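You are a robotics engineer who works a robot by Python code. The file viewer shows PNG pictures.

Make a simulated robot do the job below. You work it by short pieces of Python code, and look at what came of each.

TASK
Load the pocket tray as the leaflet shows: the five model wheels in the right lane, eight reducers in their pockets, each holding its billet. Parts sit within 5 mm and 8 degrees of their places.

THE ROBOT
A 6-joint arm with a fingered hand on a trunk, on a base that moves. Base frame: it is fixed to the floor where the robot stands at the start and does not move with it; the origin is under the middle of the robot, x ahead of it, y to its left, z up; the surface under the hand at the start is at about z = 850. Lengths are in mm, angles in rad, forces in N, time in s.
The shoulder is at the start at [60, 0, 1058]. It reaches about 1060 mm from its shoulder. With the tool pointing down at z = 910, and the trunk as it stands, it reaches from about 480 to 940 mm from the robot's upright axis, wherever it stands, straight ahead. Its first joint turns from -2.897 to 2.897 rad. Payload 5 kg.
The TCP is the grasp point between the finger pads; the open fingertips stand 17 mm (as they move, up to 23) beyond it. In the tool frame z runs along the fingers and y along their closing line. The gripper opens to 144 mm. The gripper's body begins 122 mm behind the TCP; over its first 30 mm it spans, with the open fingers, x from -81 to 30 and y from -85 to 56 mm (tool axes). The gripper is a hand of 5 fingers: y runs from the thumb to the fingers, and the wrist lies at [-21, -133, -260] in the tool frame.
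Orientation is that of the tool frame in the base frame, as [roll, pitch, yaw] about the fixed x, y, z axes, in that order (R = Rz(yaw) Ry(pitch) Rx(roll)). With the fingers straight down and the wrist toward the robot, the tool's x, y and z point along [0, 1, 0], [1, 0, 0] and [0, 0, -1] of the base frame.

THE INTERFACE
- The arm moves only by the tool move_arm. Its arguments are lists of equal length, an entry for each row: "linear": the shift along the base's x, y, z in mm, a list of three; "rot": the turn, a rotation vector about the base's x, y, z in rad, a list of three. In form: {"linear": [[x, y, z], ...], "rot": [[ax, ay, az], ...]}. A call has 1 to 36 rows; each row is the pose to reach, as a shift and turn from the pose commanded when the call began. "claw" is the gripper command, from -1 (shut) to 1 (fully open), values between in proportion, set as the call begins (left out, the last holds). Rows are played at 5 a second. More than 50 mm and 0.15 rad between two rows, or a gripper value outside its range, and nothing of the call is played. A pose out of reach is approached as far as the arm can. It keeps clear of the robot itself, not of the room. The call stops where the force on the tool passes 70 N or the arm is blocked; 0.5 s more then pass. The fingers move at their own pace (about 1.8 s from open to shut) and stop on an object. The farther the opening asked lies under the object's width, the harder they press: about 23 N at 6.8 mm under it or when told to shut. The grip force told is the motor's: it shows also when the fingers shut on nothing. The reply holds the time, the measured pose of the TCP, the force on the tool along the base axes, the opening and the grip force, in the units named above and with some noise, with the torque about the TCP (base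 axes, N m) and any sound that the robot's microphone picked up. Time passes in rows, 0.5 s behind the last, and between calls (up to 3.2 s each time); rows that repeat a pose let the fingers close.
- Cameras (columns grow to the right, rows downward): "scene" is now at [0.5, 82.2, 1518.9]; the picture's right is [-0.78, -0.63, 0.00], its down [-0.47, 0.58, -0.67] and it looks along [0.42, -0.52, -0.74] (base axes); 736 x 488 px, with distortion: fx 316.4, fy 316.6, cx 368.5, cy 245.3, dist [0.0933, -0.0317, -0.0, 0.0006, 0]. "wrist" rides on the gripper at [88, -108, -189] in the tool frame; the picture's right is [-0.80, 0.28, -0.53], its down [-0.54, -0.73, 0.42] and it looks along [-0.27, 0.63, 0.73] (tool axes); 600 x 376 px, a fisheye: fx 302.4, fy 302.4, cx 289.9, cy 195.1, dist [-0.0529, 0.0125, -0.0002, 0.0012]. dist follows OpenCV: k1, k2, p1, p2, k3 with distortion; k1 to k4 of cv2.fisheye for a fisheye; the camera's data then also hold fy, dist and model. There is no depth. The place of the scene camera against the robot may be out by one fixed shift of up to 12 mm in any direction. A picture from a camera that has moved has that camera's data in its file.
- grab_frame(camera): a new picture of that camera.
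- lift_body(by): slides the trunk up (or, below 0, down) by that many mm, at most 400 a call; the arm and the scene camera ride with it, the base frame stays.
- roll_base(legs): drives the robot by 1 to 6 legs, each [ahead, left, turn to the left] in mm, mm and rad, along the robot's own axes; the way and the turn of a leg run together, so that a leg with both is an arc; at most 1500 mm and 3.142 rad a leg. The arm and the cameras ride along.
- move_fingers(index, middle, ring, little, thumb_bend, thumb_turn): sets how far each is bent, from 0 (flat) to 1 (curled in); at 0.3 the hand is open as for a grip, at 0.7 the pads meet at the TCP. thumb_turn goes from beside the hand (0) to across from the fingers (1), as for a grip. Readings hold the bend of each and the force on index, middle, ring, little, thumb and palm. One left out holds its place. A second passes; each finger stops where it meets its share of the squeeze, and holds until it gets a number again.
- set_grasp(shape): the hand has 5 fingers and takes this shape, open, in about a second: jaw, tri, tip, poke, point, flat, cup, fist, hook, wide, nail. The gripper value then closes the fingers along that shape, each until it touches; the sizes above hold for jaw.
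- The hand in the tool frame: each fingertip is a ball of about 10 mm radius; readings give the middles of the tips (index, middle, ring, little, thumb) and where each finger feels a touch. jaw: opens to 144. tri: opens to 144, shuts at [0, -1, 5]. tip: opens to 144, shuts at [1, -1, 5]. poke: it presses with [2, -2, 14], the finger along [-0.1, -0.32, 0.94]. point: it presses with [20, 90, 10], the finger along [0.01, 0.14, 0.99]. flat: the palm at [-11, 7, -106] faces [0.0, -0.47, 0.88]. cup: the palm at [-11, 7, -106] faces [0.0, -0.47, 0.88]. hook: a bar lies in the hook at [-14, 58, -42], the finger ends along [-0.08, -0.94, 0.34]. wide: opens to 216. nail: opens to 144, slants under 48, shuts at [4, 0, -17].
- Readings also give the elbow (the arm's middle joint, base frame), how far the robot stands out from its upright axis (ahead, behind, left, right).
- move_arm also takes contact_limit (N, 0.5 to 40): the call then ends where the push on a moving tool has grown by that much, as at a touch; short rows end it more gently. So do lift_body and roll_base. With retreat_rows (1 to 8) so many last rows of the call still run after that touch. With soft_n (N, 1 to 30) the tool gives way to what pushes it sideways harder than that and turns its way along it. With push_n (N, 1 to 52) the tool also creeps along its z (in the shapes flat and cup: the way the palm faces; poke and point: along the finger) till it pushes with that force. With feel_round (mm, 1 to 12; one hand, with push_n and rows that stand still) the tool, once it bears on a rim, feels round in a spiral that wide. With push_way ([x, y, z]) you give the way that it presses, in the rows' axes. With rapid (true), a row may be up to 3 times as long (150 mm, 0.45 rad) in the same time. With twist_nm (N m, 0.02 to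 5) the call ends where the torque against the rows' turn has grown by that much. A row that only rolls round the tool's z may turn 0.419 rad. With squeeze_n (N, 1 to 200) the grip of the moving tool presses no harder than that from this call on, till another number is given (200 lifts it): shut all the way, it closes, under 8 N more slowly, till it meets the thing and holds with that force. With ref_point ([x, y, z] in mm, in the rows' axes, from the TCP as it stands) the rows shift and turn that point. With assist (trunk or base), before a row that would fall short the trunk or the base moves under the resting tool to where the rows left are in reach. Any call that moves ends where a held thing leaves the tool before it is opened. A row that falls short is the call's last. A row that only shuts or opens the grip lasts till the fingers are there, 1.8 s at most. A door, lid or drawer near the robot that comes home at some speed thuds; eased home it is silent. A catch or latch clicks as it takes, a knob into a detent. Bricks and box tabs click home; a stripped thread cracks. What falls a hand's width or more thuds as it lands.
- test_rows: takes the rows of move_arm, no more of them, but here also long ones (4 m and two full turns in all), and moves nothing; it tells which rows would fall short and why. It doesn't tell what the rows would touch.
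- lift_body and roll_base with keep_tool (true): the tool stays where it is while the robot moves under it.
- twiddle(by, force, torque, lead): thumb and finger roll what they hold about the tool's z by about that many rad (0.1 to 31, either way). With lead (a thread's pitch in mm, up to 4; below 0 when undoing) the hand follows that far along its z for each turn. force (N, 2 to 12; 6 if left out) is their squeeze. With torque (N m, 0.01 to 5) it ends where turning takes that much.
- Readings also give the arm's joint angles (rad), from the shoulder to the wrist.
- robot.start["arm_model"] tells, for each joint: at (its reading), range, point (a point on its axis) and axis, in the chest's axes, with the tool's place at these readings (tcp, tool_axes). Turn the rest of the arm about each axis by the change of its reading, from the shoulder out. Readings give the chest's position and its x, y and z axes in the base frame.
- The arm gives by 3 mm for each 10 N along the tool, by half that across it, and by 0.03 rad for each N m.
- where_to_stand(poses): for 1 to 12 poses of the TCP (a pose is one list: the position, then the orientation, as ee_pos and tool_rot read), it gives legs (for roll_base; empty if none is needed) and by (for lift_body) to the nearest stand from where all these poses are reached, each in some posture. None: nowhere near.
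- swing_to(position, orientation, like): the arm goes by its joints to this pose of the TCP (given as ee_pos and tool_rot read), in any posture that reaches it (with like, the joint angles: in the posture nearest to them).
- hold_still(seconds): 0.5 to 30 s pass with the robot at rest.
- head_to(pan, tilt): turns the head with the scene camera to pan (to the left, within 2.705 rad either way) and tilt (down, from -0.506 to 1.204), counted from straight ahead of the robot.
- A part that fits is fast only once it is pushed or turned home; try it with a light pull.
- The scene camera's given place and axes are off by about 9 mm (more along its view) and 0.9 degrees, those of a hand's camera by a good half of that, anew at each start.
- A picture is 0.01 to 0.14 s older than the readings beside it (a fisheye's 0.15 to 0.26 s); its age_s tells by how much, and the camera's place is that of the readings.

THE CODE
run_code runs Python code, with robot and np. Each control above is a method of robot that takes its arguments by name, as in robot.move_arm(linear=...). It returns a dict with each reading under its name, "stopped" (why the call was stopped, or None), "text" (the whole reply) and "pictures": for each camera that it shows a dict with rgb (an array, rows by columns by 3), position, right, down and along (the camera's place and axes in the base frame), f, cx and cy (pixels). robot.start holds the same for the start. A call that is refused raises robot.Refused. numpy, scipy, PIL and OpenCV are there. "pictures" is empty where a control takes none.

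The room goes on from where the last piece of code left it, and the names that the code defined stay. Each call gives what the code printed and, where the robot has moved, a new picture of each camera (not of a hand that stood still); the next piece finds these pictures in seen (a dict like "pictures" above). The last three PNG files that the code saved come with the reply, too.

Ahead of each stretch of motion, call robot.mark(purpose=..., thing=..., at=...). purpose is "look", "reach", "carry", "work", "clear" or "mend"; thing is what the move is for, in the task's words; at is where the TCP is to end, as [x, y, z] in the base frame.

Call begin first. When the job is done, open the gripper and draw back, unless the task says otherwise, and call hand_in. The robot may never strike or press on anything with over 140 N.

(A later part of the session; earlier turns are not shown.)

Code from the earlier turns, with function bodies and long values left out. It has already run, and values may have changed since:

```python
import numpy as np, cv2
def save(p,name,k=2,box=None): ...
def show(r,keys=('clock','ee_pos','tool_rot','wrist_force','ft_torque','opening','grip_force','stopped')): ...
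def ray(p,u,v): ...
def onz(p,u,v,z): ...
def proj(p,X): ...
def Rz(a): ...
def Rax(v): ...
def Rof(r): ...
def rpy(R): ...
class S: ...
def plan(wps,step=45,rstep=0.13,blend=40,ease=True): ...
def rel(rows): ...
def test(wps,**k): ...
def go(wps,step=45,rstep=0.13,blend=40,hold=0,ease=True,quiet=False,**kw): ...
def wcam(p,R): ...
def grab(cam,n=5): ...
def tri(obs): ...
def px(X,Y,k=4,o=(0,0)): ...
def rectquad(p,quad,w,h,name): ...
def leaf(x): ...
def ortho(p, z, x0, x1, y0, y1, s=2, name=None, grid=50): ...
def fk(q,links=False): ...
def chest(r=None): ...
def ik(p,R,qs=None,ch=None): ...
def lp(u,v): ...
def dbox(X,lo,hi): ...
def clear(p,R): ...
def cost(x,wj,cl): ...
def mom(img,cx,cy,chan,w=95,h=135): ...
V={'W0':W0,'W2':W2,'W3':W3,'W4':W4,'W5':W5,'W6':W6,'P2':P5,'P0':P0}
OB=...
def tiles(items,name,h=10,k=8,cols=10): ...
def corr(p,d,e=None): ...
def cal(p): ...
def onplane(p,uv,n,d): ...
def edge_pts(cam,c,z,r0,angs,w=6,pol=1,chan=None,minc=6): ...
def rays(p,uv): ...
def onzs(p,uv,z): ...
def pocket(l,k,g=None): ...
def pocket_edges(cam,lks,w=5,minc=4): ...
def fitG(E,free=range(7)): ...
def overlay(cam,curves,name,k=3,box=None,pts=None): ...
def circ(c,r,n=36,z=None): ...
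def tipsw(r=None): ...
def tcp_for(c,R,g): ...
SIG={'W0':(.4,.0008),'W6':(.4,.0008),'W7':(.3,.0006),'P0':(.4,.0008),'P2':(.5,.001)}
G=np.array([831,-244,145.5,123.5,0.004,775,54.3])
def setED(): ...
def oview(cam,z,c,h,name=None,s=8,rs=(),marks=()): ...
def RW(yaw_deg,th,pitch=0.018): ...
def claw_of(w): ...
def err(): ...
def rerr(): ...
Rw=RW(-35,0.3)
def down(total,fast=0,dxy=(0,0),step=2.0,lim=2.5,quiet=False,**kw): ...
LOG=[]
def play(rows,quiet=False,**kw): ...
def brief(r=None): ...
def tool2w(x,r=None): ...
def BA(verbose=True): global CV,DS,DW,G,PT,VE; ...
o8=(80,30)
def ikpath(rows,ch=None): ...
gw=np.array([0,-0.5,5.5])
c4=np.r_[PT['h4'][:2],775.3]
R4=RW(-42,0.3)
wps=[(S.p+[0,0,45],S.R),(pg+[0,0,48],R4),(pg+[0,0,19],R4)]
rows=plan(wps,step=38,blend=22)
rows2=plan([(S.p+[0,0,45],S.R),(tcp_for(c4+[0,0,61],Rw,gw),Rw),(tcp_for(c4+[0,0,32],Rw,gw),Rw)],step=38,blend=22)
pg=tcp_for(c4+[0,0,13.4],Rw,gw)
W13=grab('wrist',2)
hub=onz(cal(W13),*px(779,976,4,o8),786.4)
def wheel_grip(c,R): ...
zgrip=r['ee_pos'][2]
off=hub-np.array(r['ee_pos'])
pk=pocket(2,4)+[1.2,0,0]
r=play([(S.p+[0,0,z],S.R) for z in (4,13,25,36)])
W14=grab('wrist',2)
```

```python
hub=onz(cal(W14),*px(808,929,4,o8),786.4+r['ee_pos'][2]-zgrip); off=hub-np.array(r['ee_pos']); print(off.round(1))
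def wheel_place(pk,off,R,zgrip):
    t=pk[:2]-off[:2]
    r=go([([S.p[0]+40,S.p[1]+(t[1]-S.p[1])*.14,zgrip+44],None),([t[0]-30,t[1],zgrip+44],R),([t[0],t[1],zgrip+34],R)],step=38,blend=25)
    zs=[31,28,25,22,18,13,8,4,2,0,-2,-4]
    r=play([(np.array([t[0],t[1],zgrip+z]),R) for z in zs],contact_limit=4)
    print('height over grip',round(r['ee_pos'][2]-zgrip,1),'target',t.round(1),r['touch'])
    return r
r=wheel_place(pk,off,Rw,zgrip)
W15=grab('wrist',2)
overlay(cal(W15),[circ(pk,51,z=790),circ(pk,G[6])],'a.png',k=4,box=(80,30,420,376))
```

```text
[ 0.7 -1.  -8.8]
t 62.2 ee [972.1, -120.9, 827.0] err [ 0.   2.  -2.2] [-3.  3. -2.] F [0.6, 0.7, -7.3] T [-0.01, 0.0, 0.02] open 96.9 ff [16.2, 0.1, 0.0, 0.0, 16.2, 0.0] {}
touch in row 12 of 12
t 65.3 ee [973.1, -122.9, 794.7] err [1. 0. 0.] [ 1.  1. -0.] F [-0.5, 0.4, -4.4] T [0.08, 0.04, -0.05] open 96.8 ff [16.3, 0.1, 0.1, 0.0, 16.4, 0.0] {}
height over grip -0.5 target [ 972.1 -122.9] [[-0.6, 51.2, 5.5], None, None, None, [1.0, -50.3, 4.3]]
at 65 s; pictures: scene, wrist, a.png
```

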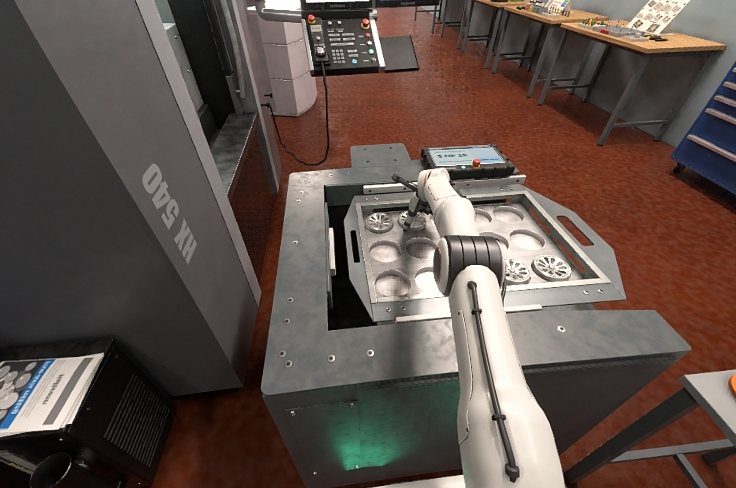

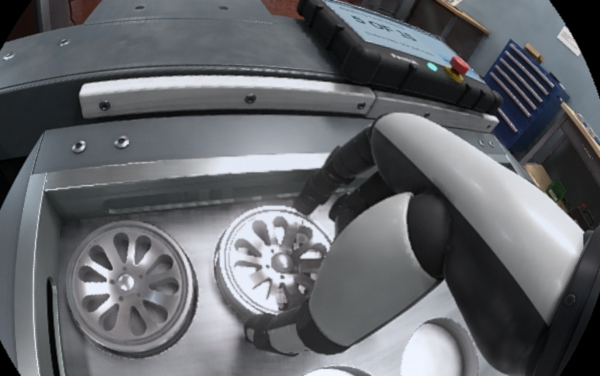

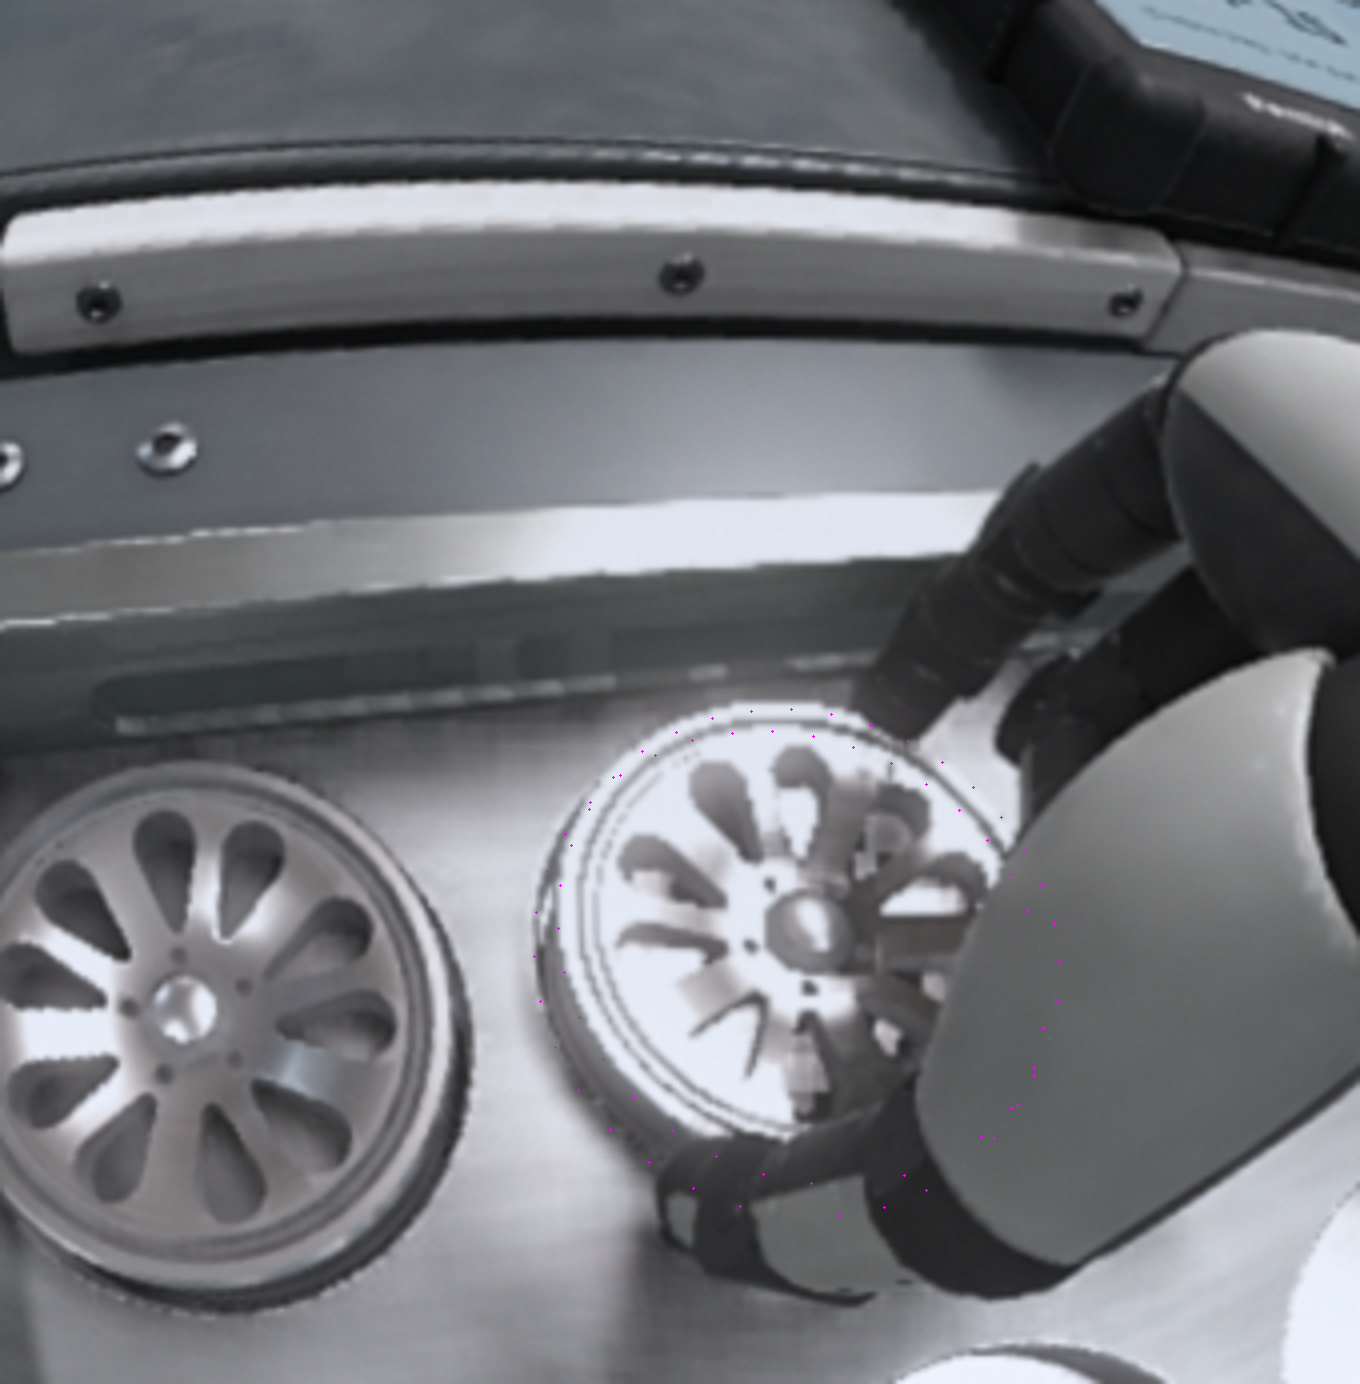

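```python
chN=(np.array([17.5,-281,1058.]),np.eye(3))
def J6(p,R): return np.array(p)+R@np.array([-21,-133,-260.])
sh=chN[0]+[60,0,0]
for k,yaw,th in [(3,-35,.3),(3,-35,.2),(2,-35,.3),(2,-35,.25),(1,35,-.4),(1,35,-.5),(1,32,-.4),(1,32,-.45),(1,30,-.35),(1,-32,.4)]:
    R=RW(yaw,th); out=[]
    for l,dz in [(0,13),(2,13),(2,57)]:
        p_=tcp_for(pocket(l,k)+[0,0,dz],R,gw); q,e=ik(p_,R,[0,.8,0,1.4,-.3,.4,.4],chN); out.append((np.linalg.norm(J6(p_,R)-sh).round(),q.round(2).tolist(),round(e,1)))
    print(k,yaw,th,out)
```

```text
3 -35 0.3 [(np.float64(440.0), [-0.07, 0.45, 0.0, 2.14, -2.21, 0.29, 2.79], np.float64(0.0)), (np.float64(727.0), [-0.04, 1.14, 0.0, 0.87, -0.56, 0.55, 0.93], np.float64(0.0)), (np.float64(726.0), [-0.04, 1.08, 0.0, 0.87, -0.54, 0.61, 0.86], np.float64(0.0))]
3 -35 0.2 [(np.float64(456.0), [-0.12, 0.46, 0.0, 2.08, -1.76, 0.34, 2.29], np.float64(0.0)), (np.float64(742.0), [-0.07, 1.2, 0.0, 0.73, -0.66, 0.72, 0.86], np.float64(0.0)), (np.float64(742.0), [-0.07, 1.14, 0.0, 0.73, -0.64, 0.79, 0.8], np.float64(0.0))]
2 -35 0.3 [(np.float64(449.0), [0.21, 0.46, 0.0, 2.11, 0.21, -0.17, 0.37], np.float64(0.0)), (np.float64(732.0), [0.13, 1.16, 0.0, 0.82, -0.32, 0.52, 0.59], np.float64(0.0)), (np.float64(732.0), [0.13, 1.1, 0.0, 0.82, -0.31, 0.59, 0.55], np.float64(0.0))]
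2 -35 0.25 [(np.float64(453.0), [0.18, 0.46, 0.0, 2.09, 0.65, -0.16, -0.08], np.float64(0.0)), (np.float64(738.0), [0.11, 1.18, 0.0, 0.77, -0.41, 0.59, 0.61], np.float64(0.0)), (np.float64(738.0), [0.11, 1.12, 0.0, 0.77, -0.4, 0.65, 0.57], np.float64(0.0))]
1 35 -0.4 [(np.float64(500.0), [0.46, 0.55, 0.0, 1.94, -1.44, -0.47, 0.61], np.float64(0.0)), (np.float64(768.0), [0.29, 1.45, 0.0, 0.27, 0.2, 0.89, -1.49], np.float64(0.0)), (np.float64(768.0), [0.29, 1.4, 0.0, 0.25, 0.16, 0.95, -1.47], np.float64(0.0))]
1 35 -0.5 [(np.float64(479.0), [0.44, 0.53, 0.0, 2.01, -1.09, -0.43, 0.21], np.float64(0.0)), (np.float64(749.0), [0.27, 1.26, 0.0, 0.66, -2.49, -0.58, 1.88], np.float64(0.0)), (np.float64(748.0), [0.27, 1.2, 0.0, 0.66, 0.3, 0.64, -1.52], np.float64(0.0))]
1 32 -0.4 [(np.float64(496.0), [0.45, 0.54, 0.0, 1.95, -1.38, -0.42, 0.57], np.float64(0.0)), (np.float64(765.0), [0.28, 1.39, 0.0, 0.38, 0.2, 0.8, -1.41], np.float64(0.0)), (np.float64(765.0), [0.28, 1.34, 0.0, 0.38, 0.16, 0.86, -1.39], np.float64(0.0))]
1 32 -0.45 [(np.float64(486.0), [0.43, 0.53, 0.0, 1.98, -1.19, -0.4, 0.36], np.float64(0.0)), (np.float64(756.0), [0.27, 1.3, 0.0, 0.56, 0.26, 0.65, -1.43], np.float64(0.0)), (np.float64(756.0), [0.27, 1.24, 0.0, 0.56, 0.21, 0.71, -1.4], np.float64(0.0))]
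1 30 -0.35 [(np.float64(504.0), [0.45, 0.55, 0.0, 1.92, -1.5, -0.42, 0.75], np.float64(0.0)), (np.float64(772.0), [0.29, 1.48, 0.0, 0.21, 0.13, 0.91, -1.34], np.float64(3.4)), (np.float64(773.0), [0.29, 1.43, 0.0, 0.21, 0.09, 0.98, -1.33], np.float64(3.7))]
1 -32 0.4 [(np.float64(493.0), [0.52, 0.57, 0.0, 1.96, -1.16, -0.36, 1.6], np.float64(0.0)), (np.float64(755.0), [0.33, 1.31, 0.0, 0.57, 0.17, 0.62, -0.02], np.float64(0.0)), (np.float64(755.0), [0.33, 1.25, 0.0, 0.58, 0.12, 0.68, -0.0], np.float64(0.0))]
at 65 s; pictures: none, as the robot has not moved
```

```python
robot.mark(purpose="clear",thing="model wheel",at=[668,-92,865])
r=play([(S.p+[0,0,0.3],S.R)]*2,claw=claw_of(110))
r=go([(S.p+[0,0,50],S.R),([668,-92,865],Rw)],step=42,blend=22)
print(r['robot x, y, heading'],r['joint angles'])
robot.mark(purpose="reach",thing="model wheel",at=[684,-372,865])
p_before=np.array(r['ee_pos']); rb=r['robot x, y, heading']
r=robot.roll_base(legs=[[16,-277,0]]); S.last=r; print(r['text'])
```

```text
t 67.7 ee [972.4, -122.4, 795.7] err [0.3 0.5 0.7] [-3. -1. -2.] F [-1.6, -0.1, 0.3] T [-0.01, -0.02, -0.01] open 115.4 ff [0.6, 0.1, 0.1, 0.0, 0.1, 0.0] {}
t 70.5 ee [668.9, -91.9, 867.9] err [0.9 0.1 2.9] [3. 1. 0.] F [-0.6, -0.1, -0.6] T [-0.01, 0.01, -0.03] open 111.1 ff [0.1, 0.0, 0.0, 0.0, 0.0, 0.0] {}
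[0.1, -2.9, -0.002] [0.209, 0.305, 0.0, 2.093, -0.641, 0.038, 1.114]
clock: 72.5
ee_pos: [682.9, -373.7, 866.7]
tool_rot: [3.128, -0.302, 0.962]
wrist_force: [-0.5, -0.6, 0.0]
ft_torque: [0.01, 0.0, -0.02]
opening: 111.1
grip_force: 0.1
shape: tip
bend: [0.39, 0.93, 0.95, 0.96, 0.38, 0.99]
finger forces: [0.1, 0.0, 0.1, 0.0, 0.0, 0.0]
fingertips: [[1.6, 66.6, 4.8], [-12.0, -4.7, -66.6], [-35.2, -10.1, -77.9], [-50.9, -12.1, -87.7], [-0.3, -67.0, 4.8]]
joint angles: [0.208, 0.305, 0.0, 2.094, -0.663, 0.038, 1.138]
elbow: [213.9, -311.7, 1383.4]
trunk travel left (down, up): [-467.0, 123.0]
robot x, y, heading: [14.4, -281.0, -0.006]
stands out: [742.0, 319.0, 319.0, 319.0]
chest position: [17.4, -280.3, 1057.6]
chest axes: [[1.0, -0.0047, -0.001], [0.0047, 1.0, -0.0005], [0.001, 0.0005, 1.0]]
head pan, tilt: [-0.099, 0.749]
at 73 s; pictures: scene, wrist
```

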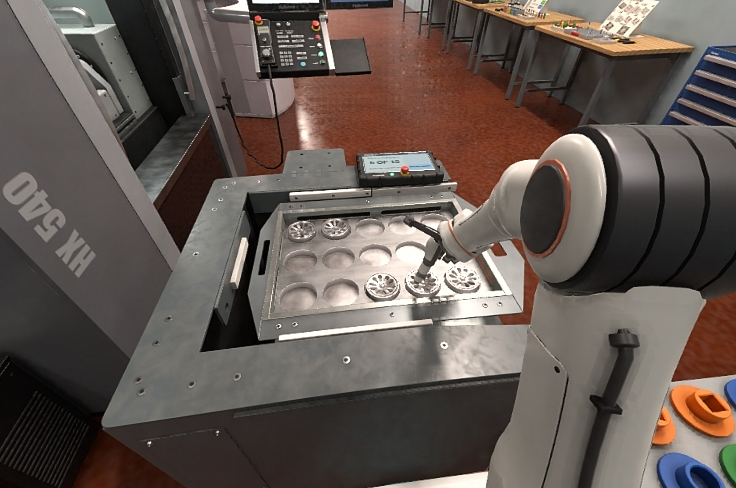

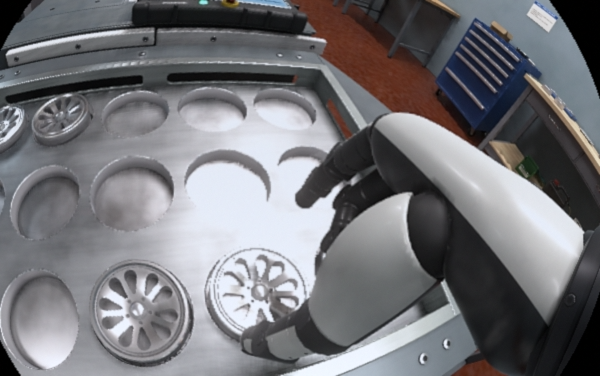

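```python
r=robot.hold_still(seconds=0.5); S.last=r; show(r)
S.p=np.array(r['ee_pos']); S.R=Rof(r)
W16=grab('wrist',3); P16=grab('scene',3)
feat=[[PT[k] for k in PT if k[0] in 'fnrch']]
overlay(cal(W16),[circ(pocket(l,k),G[6]) for l in range(3) for k in range(1,6)]+feat,'a.png',k=3.3,box=(0,0,470,376))
overlay(cal(P16),[circ(pocket(l,k),G[6],24) for l in range(3) for k in range(1,6)]+feat,'b.png',k=4,box=(130,170,530,410))
```

```text
{'clock': 73.1, 'ee_pos': [682.8, -374.0, 866.9], 'tool_rot': [3.127, -0.301, 0.96], 'wrist_force': [-0.1, 0.3, 0.2], 'ft_torque': [0.0, 0.0, -0.01], 'opening': 111.1, 'grip_force': 0.0, 'stopped': None}
at 73 s; pictures: scene, wrist, a.png, b.png
```

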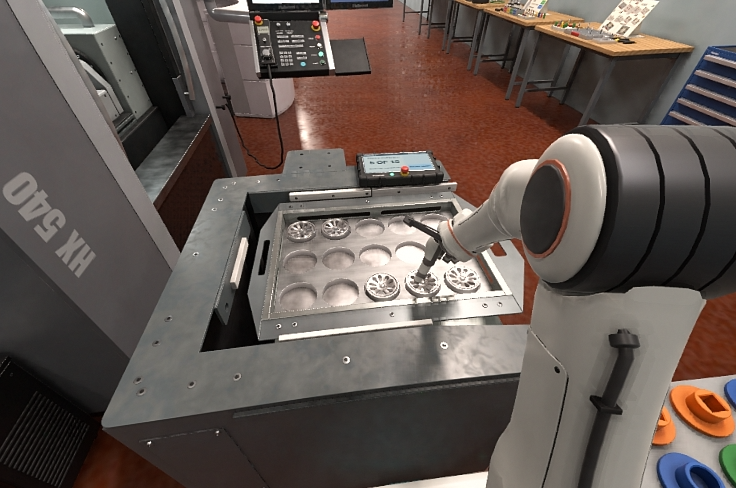

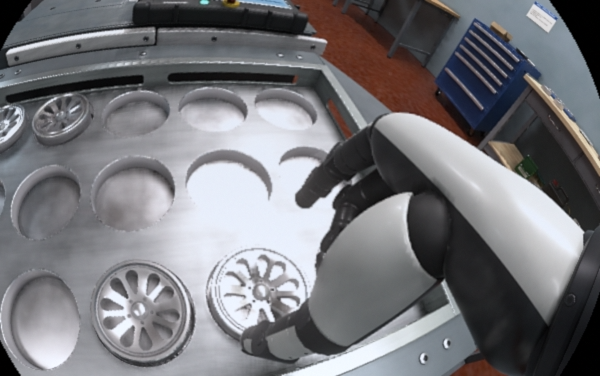

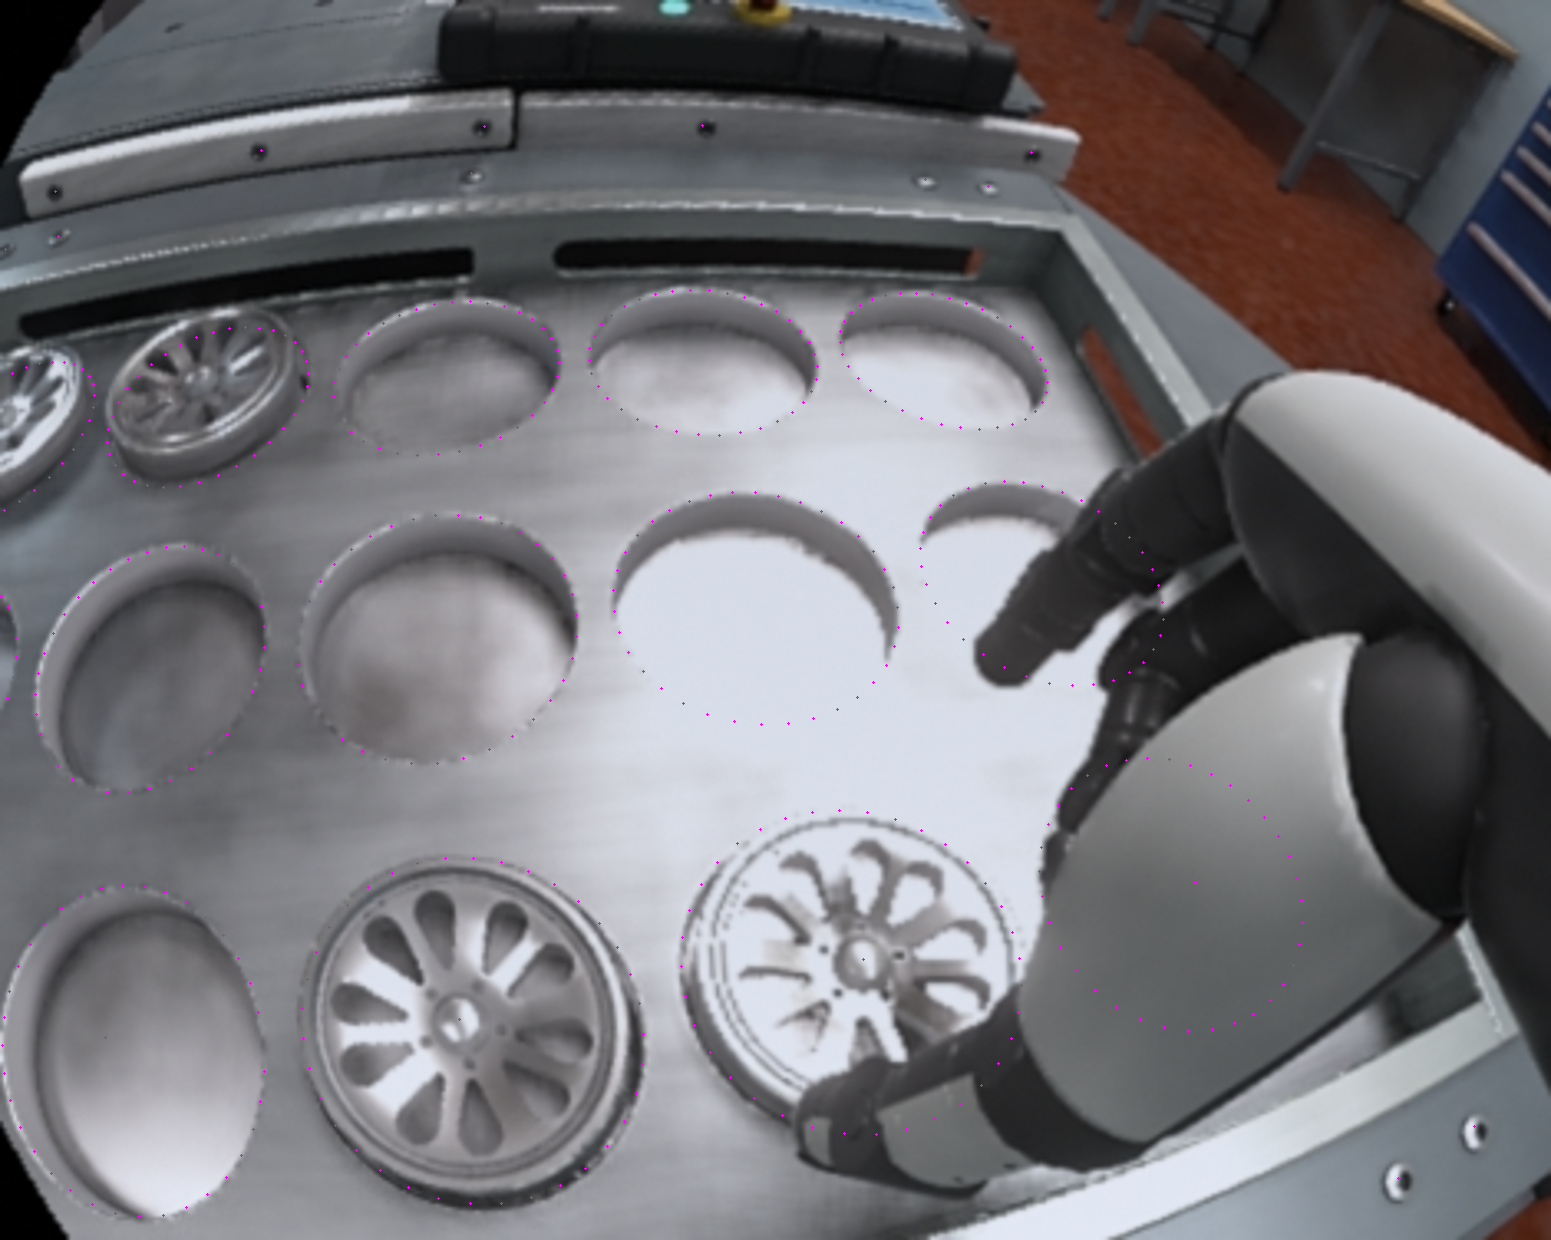

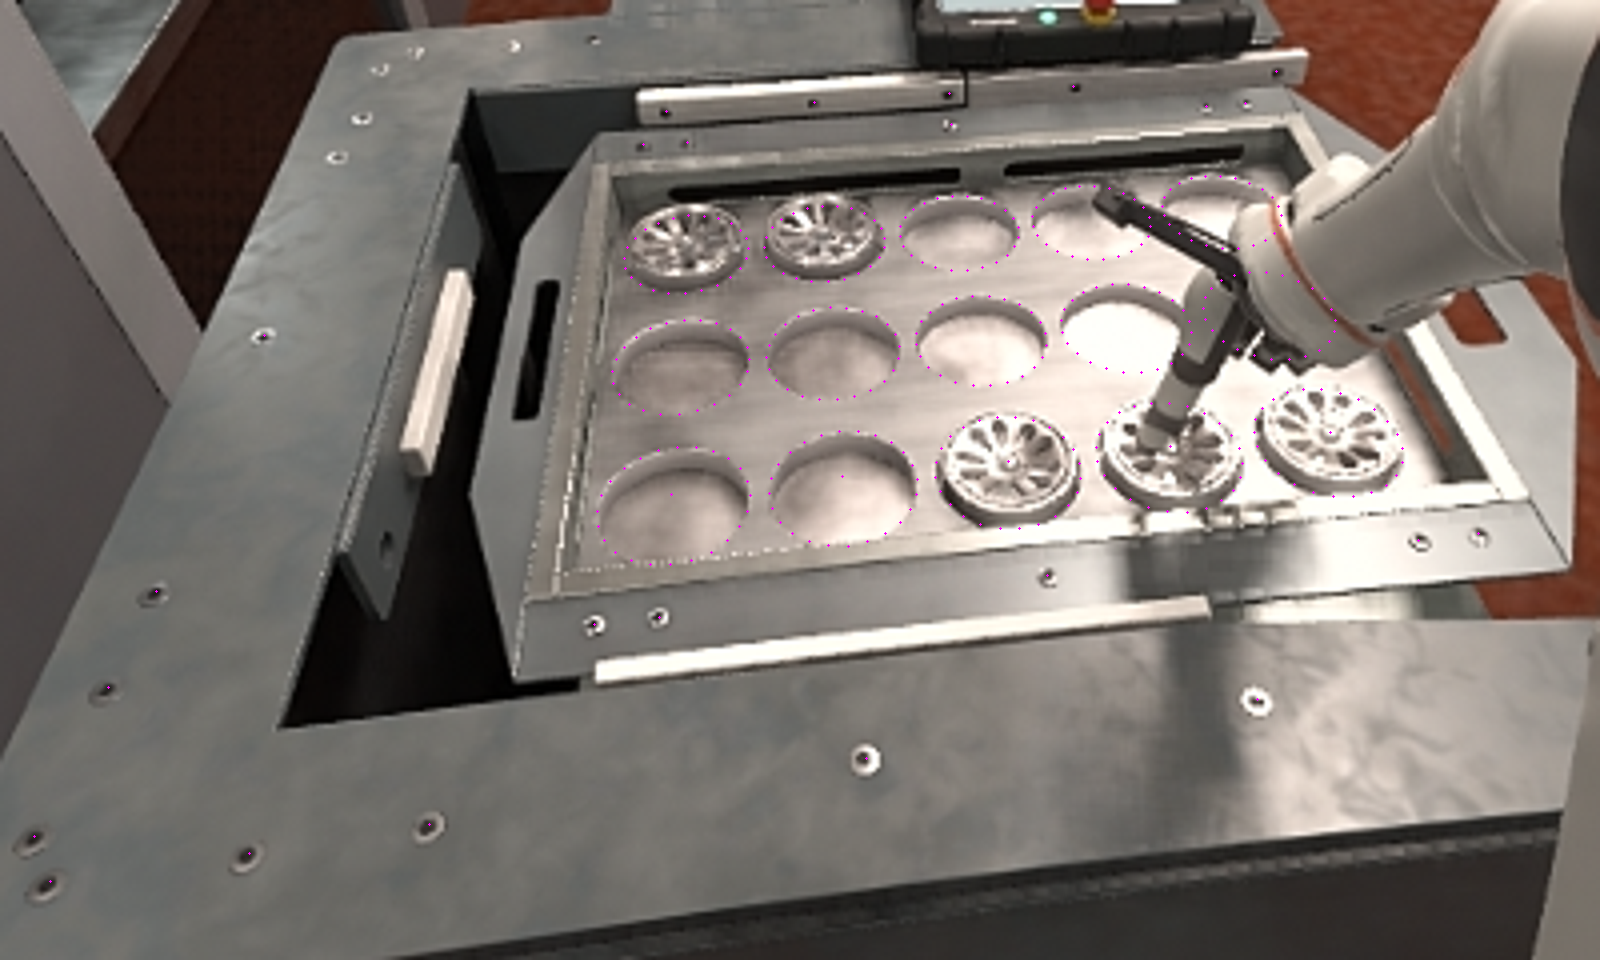

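```python
V['W16']=W16; SIG['W16']=(.4,.0008); V['P16']=P16; SIG['P16']=(.4,.0008)
for f,uv in {'f1':(989,187),'f2':(926,181),'f3':(472,176),'f4':(58,237),'r1':(1032,155),'r2':(706,128),'r3':(482,127),'r4':(259,151),'r5':(54,192),'n1':(1474,1133),'n2':(1398,1181),'h2':(863,958),'h3':(461,1019)}.items(): OB[f]['W16']=px(*uv,3.3)
hub2=onz(cal(W16),*OB['h2']['W16'],786.4); hub3=onz(cal(W16),*OB['h3']['W16'],786.4); print(hub2,hub3)
pg=tcp_for([hub2[0],hub2[1],788.7],Rw,gw)
robot.mark(purpose="reach",thing="model wheel",at=pg.round().tolist())
r=go([(pg+[0,0,22],Rw)],step=20)
e=err(); S.p=S.p+np.array([e[0]*.5,e[1]*.5,e[2]*.5])
r=wheel_grip(hub2,Rw); zgrip=r['ee_pos'][2]; off=hub2-np.array(r['ee_pos']); print('off',off)
pk=pocket(2,2)+[1.0,0,0]
robot.mark(purpose="carry",thing="model wheel",at=[round(pk[0]),round(pk[1]),794])
r=play([(S.p+[0,0,z],S.R) for z in (4,13,25,36)]); assert r['wrist_force'][2]<-4
print(r['touch'])
W17=grab('wrist',2)
overlay(cal(W17),[circ(np.array(r['ee_pos'])+off+[0,0,3.5],51),circ(pocket(0,2),G[6]),circ(pocket(2,2),G[6])],'a.png',k=4,box=(80,30,420,376))
```

```text
[ 683.49543999 -371.25757695  786.4       ] [ 683.41853516 -248.26249153  786.4       ]
t 73.7 ee [683.8, -373.3, 856.8] err [ 0.9 -0.5 40.8] [ 9. 10.  2.] F [0.6, -0.9, -0.7] T [0.0, 0.0, 0.01] open 111.1 ff [0.0, 0.0, 0.1, 0.0, 0.1, 0.0] {}
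t 74.4 ee [683.7, -374.8, 851.3] err [ 0.8 -2.  61.3] [14. 15.  4.] F [-0.4, -0.4, 0.2] T [0.02, -0.02, 0.01] open 111.1 ff [0.0, 0.0, 0.1, 0.0, 0.1, 0.1] {}
touch None
Traceback (most recent call last):
  File "code48", line 9, in <module>
    r=wheel_grip(hub2,Rw); zgrip=r['ee_pos'][2]; off=hub2-np.array(r['ee_pos']); print('off',off)
  File "code43", line 7, in wheel_grip
    assert r['ee_pos'][2]<pg[2]+1.5,'high'
           ^^^^^^^^^^^^^^^^^^^^^^^^
AssertionError: high
at 74 s; pictures: scene, wrist
```

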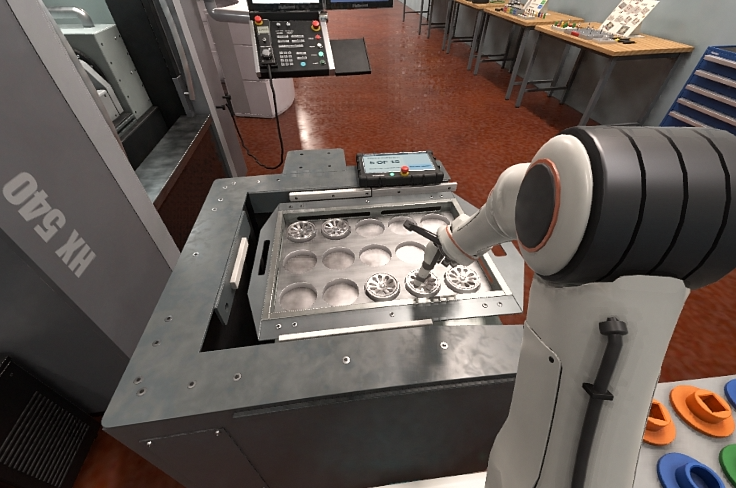

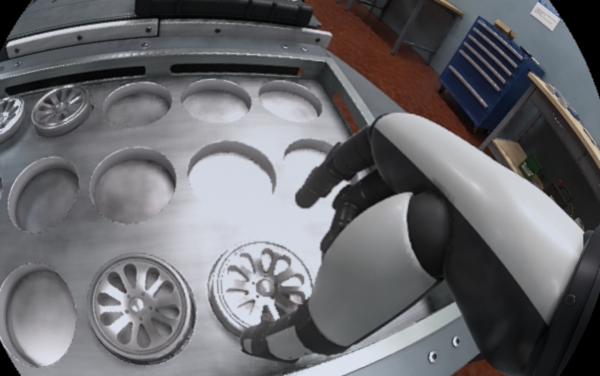

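```python
print(S.last['text']); print(LOG[-2][4],LOG[-1][4])
print([k for k in S.last])
```

```text
clock: 74.4
ee_pos: [683.7, -374.8, 851.3]
tool_rot: [-3.139, -0.303, 0.963]
wrist_force: [-0.4, -0.4, 0.2]
ft_torque: [0.02, -0.02, 0.01]
opening: 111.1
grip_force: 0.0
shape: tip
bend: [0.39, 0.93, 0.95, 0.96, 0.38, 0.99]
finger forces: [0.0, 0.0, 0.1, 0.0, 0.1, 0.1]
fingertips: [[1.6, 66.6, 4.8], [-12.0, -4.7, -66.6], [-35.2, -10.1, -77.9], [-50.9, -12.1, -87.7], [-0.3, -67.0, 4.8]]
joint angles: [0.211, 0.34, 0.0, 2.087, -0.768, 0.016, 1.25]
elbow: [229.0, -311.4, 1381.5]
out of reach, approached as far as the arm can: row 2 (row 2: the arm can't take that pose from this posture; short by 5.0 mm and 0.0 rad)
joints allow a turn about the tool's z of: [3.665, -4.363]
trunk travel left (down, up): [-467.0, 123.0]
robot x, y, heading: [14.4, -281.1, -0.006]
stands out: [743.0, 319.0, 319.0, 319.0]
chest position: [16.0, -280.7, 1058.0]
chest axes: [[1.0, -0.0047, -0.0011], [0.0047, 1.0, -0.0001], [0.0011, 0.0001, 1.0]]
head pan, tilt: [-0.099, 0.749]
[ 0.209  0.328  0.     2.089 -0.745  0.023  1.223] [ 0.211  0.34   0.     2.087 -0.768  0.016  1.25 ]
['stopped', 'text', 'clock', 'ee_pos', 'tool_rot', 'wrist_force', 'ft_torque', 'opening', 'grip_force', 'shape', 'bend', 'finger forces', 'fingertips', 'joint angles', 'elbow', 'out of reach, approached as far as the arm can', "joints allow a turn about the tool's z of", 'trunk travel left (down, up)', 'robot x, y, heading', 'stands out', 'chest position', 'chest axes', 'head pan, tilt', 'pictures']
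at 74 s; pictures: none, as the robot has not moved
```

```python
S.p=np.array(r['ee_pos']) if False else np.array(S.last['ee_pos']); S.R=Rof(S.last)
def survey(k,yaw,th,dzt=0,yaw2=None,q=[0.2,.5,0,2.0,-1.2,.2,1.6]):
    c,C=chest(); ch=(c+[0,0,dzt],C); out=[]; Q=[]
    for u,dz in [(0,70),(0,13),(0,57),(.15,57),(.3,57),(.5,57),(.75,57),(1,57),(1,13)]:
        R=RW(yaw+(0 if yaw2 is None else (yaw2-yaw)*u),th)
        p_=tcp_for(pocket(0,k)*(1-u)+pocket(2,k)*u+[0,0,dz],R,gw); q,e=ik(p_,R,q,ch); Q.append(np.r_[q,e])
    Q=np.array(Q); print(k,yaw,yaw2,th,dzt,'J5',Q[:,4].round(1),'J6',Q[:,5].round(2),'J7',Q[:,6].min().round(1),Q[:,6].max().round(1),'elb',Q[:,3].min().round(2),'e',Q[:,7].max().round(1))
for dzt in (0,-100,-150):
    survey(2,-50,.3,dzt,-38); survey(2,-55,.25,dzt,-38); survey(3,-38,.25,dzt); survey(1,45,-.48,dzt,35,q=[.4,.5,0,2,1.5,.4,-2.2]); survey(1,45,-.48,dzt,35,q=[.4,.5,0,2,-1.3,-.4,.3])
```

```text
2 -50 -38 0.3 0 J5 [-1.6 -2.  -1.7 -1.5 -1.3 -0.9 -0.6 -0.4 -0.4] J6 [0.3  0.32 0.3  0.28 0.27 0.3  0.4  0.6  0.54] J7 0.7 2.7 elb 0.82 e 0.0
2 -55 -38 0.25 0 J5 [-1.4 -1.7 -1.5 -1.4 -1.2 -1.  -0.7 -0.5 -0.5] J6 [0.44 0.43 0.44 0.41 0.4  0.41 0.48 0.68 0.61] J7 0.7 2.4 elb 0.76 e 0.0
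3 -38 None 0.25 0 J5 [-1.5 -1.9 -1.5 -1.4 -1.2 -1.  -0.8 -0.7 -0.7] J6 [0.35 0.35 0.34 0.35 0.37 0.42 0.53 0.74 0.68] J7 0.9 2.5 elb 0.78 e 0.0
1 45 35 -0.48 0 J5 [1.2 1.4 1.3 1.2 1.1 1.  0.7 0.3 0.3] J6 [0.6  0.58 0.59 0.55 0.51 0.48 0.51 0.69 0.63] J7 -3.0 -1.5 elb 0.59 e 1.7
1 45 35 -0.48 0 J5 [-1.6 -1.4 -1.6 -1.6 -1.7 -1.9 -2.2 -2.5 -2.5] J6 [-0.6  -0.58 -0.59 -0.54 -0.51 -0.48 -0.51 -0.69 -0.63] J7 0.4 2.0 elb 0.59 e 0.0
2 -50 -38 0.3 -100 J5 [-0.9 -1.2 -1.  -0.9 -0.8 -0.6 -0.5 -0.4 -0.4] J6 [0.42 0.33 0.4  0.4  0.42 0.47 0.58 0.8  0.71] J7 0.5 1.8 elb 0.73 e 0.0
2 -55 -38 0.25 -100 J5 [-1.  -1.2 -1.  -1.  -0.9 -0.7 -0.6 -0.5 -0.5] J6 [0.58 0.49 0.56 0.54 0.55 0.57 0.66 0.89 0.78] J7 0.5 1.8 elb 0.65 e 0.0
3 -38 None 0.25 -100 J5 [-0.9 -1.2 -1.  -0.9 -0.8 -0.8 -0.7 -0.6 -0.6] J6 [0.48 0.39 0.46 0.48 0.51 0.58 0.7  0.93 0.84] J7 0.7 1.7 elb 0.68 e 0.0
1 45 35 -0.48 -100 J5 [0.9 1.1 0.9 0.9 0.8 0.6 0.4 0.1 0.2] J6 [0.69 0.62 0.67 0.63 0.61 0.6  0.66 0.91 0.8 ] J7 -2.6 -1.4 elb 0.45 e 0.0
1 45 35 -0.48 -100 J5 [-1.9 -1.8 -1.9 -2.  -2.  -2.2 -2.4 -2.5 -2.5] J6 [-0.69 -0.62 -0.67 -0.63 -0.61 -0.6  -0.66 -0.91 -0.8 ] J7 0.9 2.2 elb 0.45 e 0.0
2 -50 -38 0.3 -150 J5 [-0.8 -0.9 -0.8 -0.7 -0.6 -0.6 -0.5 -0.4 -0.4] J6 [0.53 0.41 0.5  0.51 0.53 0.58 0.69 0.94 0.82] J7 0.5 1.5 elb 0.63 e 0.0
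2 -55 -38 0.25 -150 J5 [-0.9 -1.  -0.9 -0.8 -0.8 -0.7 -0.6 -0.5 -0.5] J6 [0.68 0.57 0.65 0.64 0.64 0.68 0.77 1.04 0.9 ] J7 0.4 1.5 elb 0.52 e 0.0
3 -38 None 0.25 -150 J5 [-0.8 -0.9 -0.8 -0.8 -0.7 -0.7 -0.6 -0.6 -0.6] J6 [0.59 0.47 0.56 0.58 0.62 0.68 0.81 1.07 0.95] J7 0.6 1.4 elb 0.55 e 0.0
1 45 35 -0.48 -150 J5 [0.7 0.9 0.8 0.7 0.6 0.5 0.3 0.  0.1] J6 [0.76 0.68 0.74 0.71 0.69 0.69 0.76 1.1  0.93] J7 -2.4 -1.4 elb 0.21 e 2.7
1 45 35 -0.48 -150 J5 [-2.  -1.9 -2.  -2.1 -2.1 -2.3 -2.4 -2.5 -2.5] J6 [-0.76 -0.68 -0.74 -0.71 -0.69 -0.69 -0.76 -1.1  -0.93] J7 1.1 2.3 elb 0.21 e 2.8
at 74 s; pictures: none, as the robot has not moved
```

```python
def play(rows,quiet=False,**kw):
    import re
    for i in range(0,len(rows),36):
        ch=rows[i:i+36]; qb=np.array(S.last['joint angles'])
        r=robot.move_arm(**rel(ch),**kw); S.last=r
        short=[k for k in r if k.startswith('out of reach')]
        if short:
            S.p=np.array(r['ee_pos']); S.R=Rof(r); print(r['text']); raise RuntimeError('fell short')
        if r['stopped']:
            m=re.search(r'row (\d+)',r['stopped']); ee=np.array(r['ee_pos'])
            if m and "row's line" in r['stopped']:
                j=int(m.group(1))-1; a=ch[j-1][0] if j>0 else S.p; b=ch[j][0]; d=b-a
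                S.p=a+d*((ee-a)@d)/(d@d) if d@d>1e-9 else b.copy(); S.R=ch[j][1].copy()
                print('touch in row',j+1,'of',len(ch))
            else:
                S.p=ee; S.R=Rof(r); print('STOPPED',r['stopped'])
            break
        S.p,S.R=ch[-1][0].copy(),ch[-1][1].copy()
    LOG.append((S.p.copy(),S.R.copy(),np.array(r['ee_pos']),Rof(r),np.array(r['joint angles']),qb,r['stopped']))
    if not quiet: brief(r)
    extra=[l for l in r['text'].split('\n') if any(w in l.lower() for w in('sound','heard','thud','click','left the tool','slip'))]
    if extra: print('!!',extra)
    return r
robot.mark(purpose="reach",thing="model wheel",at=pg.round().tolist())
r=robot.lift_body(by=-90,keep_tool=True); S.last=r; show(r); print(r['joint angles'],r['chest position'])
S.p=np.array(r['ee_pos']); S.R=Rof(r)
R2=RW(-48,0.3); pg=tcp_for([hub2[0],hub2[1],788.7],R2,gw)
rows=plan([(pg+[0,0,22],R2)],step=16,rstep=0.08); ikpath(rows); print(robot.test_rows(**rel(rows))['text'][:200])
r=play(rows+[rows[-1]]); print(r['joint angles'])
```

```text
{'clock': 78.0, 'ee_pos': [684.9, -373.2, 851.2], 'tool_rot': [-3.139, -0.303, 0.963], 'wrist_force': [-0.4, 0.5, 0.0], 'ft_torque': [-0.01, 0.0, -0.01], 'opening': 111.1, 'grip_force': 0.1, 'stopped': None}
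[0.209, 0.182, 0.0, 2.035, -0.112, 0.257, 0.473] [17.2, -279.5, 969.6]
ik err 0.0 max step [0.03 0.01 0.   0.02 0.36 0.03 0.43] min [ 0.12  0.19  0.    2.05 -1.12  0.24  0.66] max [ 0.2   0.22  0.    2.09 -0.26  0.3   1.68]
every row is in reach
fingertips at the last pose, as now bent (base frame): [[728.0, -420.0, 813.0], [655.0, -389.0, 876.0], [633.0, -402.0, 880.0], [618.0, -413.0, 885.0], [639.0, -322.0, 810.0]]
t 79.4 ee [680.8, -371.5, 814.9] err [-1.8  1.1 -1.1] [-3. -4. -1.] F [0.5, -0.6, 0.3] T [0.0, -0.01, 0.03] open 111.1 ff [0.0, 0.0, 0.0, 0.0, 0.0, 0.1] {}
[0.117, 0.22, 0.0, 2.1, -1.152, 0.302, 1.717]
at 79 s; pictures: scene, wrist
```

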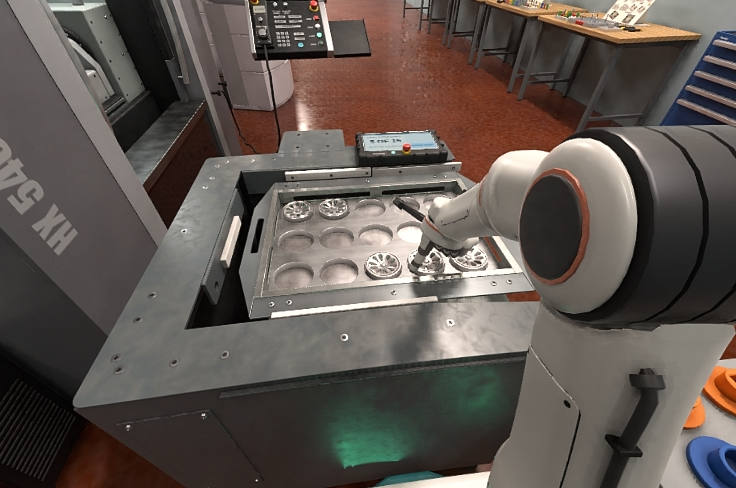

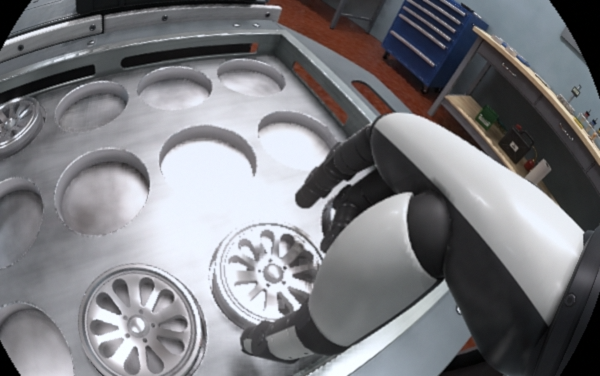

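```python
def rebias(k=0.6):
    e=err(); re_=rerr(); S.p=S.p+k*e; S.R=Rax(k*re_)@S.R
rebias()
r=wheel_grip(hub2,R2); zgrip=r['ee_pos'][2]; off=hub2-np.array(r['ee_pos']); print('off',off)
pk=pocket(2,2)+[1.0,0,0]
robot.mark(purpose="carry",thing="model wheel",at=[round(pk[0]),round(pk[1]),794])
r=play([(S.p+[0,0,z],S.R) for z in (4,13,25,36)]); assert r['wrist_force'][2]<-4
print(r['touch'])
W17=grab('wrist',2)
overlay(cal(W17),[circ(np.array(r['ee_pos'])+off+[0,0,3.5],51),circ(pocket(0,2),G[6]),circ(pocket(2,2),G[6])],'a.png',k=4,box=(80,30,420,376))
```

```text
touch in row 7 of 7
t 81.4 ee [682.1, -372.6, 792.6] err [-0.5  0.   0. ] [-3. -1.  1.] F [-0.3, 0.4, 1.1] T [0.1, 0.06, 0.0] open 111.0 ff [0.1, 0.1, 0.1, 0.0, 1.1, 0.0] {}
touch [None, None, None, None, [-8.5, -73.4, 15.3]]
t 83.3 ee [683.1, -374.1, 794.0] err [ 0.5 -1.5  0.7] [-2. -2.  2.] F [-1.6, -0.5, 0.5] T [0.02, 0.03, 0.0] open 96.8 ff [16.8, 0.0, 0.1, 0.0, 17.2, 0.0] {'mean force': [-0.86, 0.16, 0.0]}
grip [[1.2, 48.8, 6.6], None, None, None, [0.5, -51.9, 4.4]]
off [ 0.39543999  2.84242305 -7.6       ]
t 84.6 ee [681.9, -374.2, 829.6] err [-0.7 -1.6  0.3] [-3. -0.  1.] F [0.1, 1.2, -6.1] T [0.02, 0.05, 0.0] open 96.9 ff [16.9, 0.1, 0.0, 0.1, 16.9, 0.0] {}
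[[1.0, 50.2, 5.9], None, None, None, [0.7, -52.3, 5.1]]
at 85 s; pictures: scene, wrist, a.png
```

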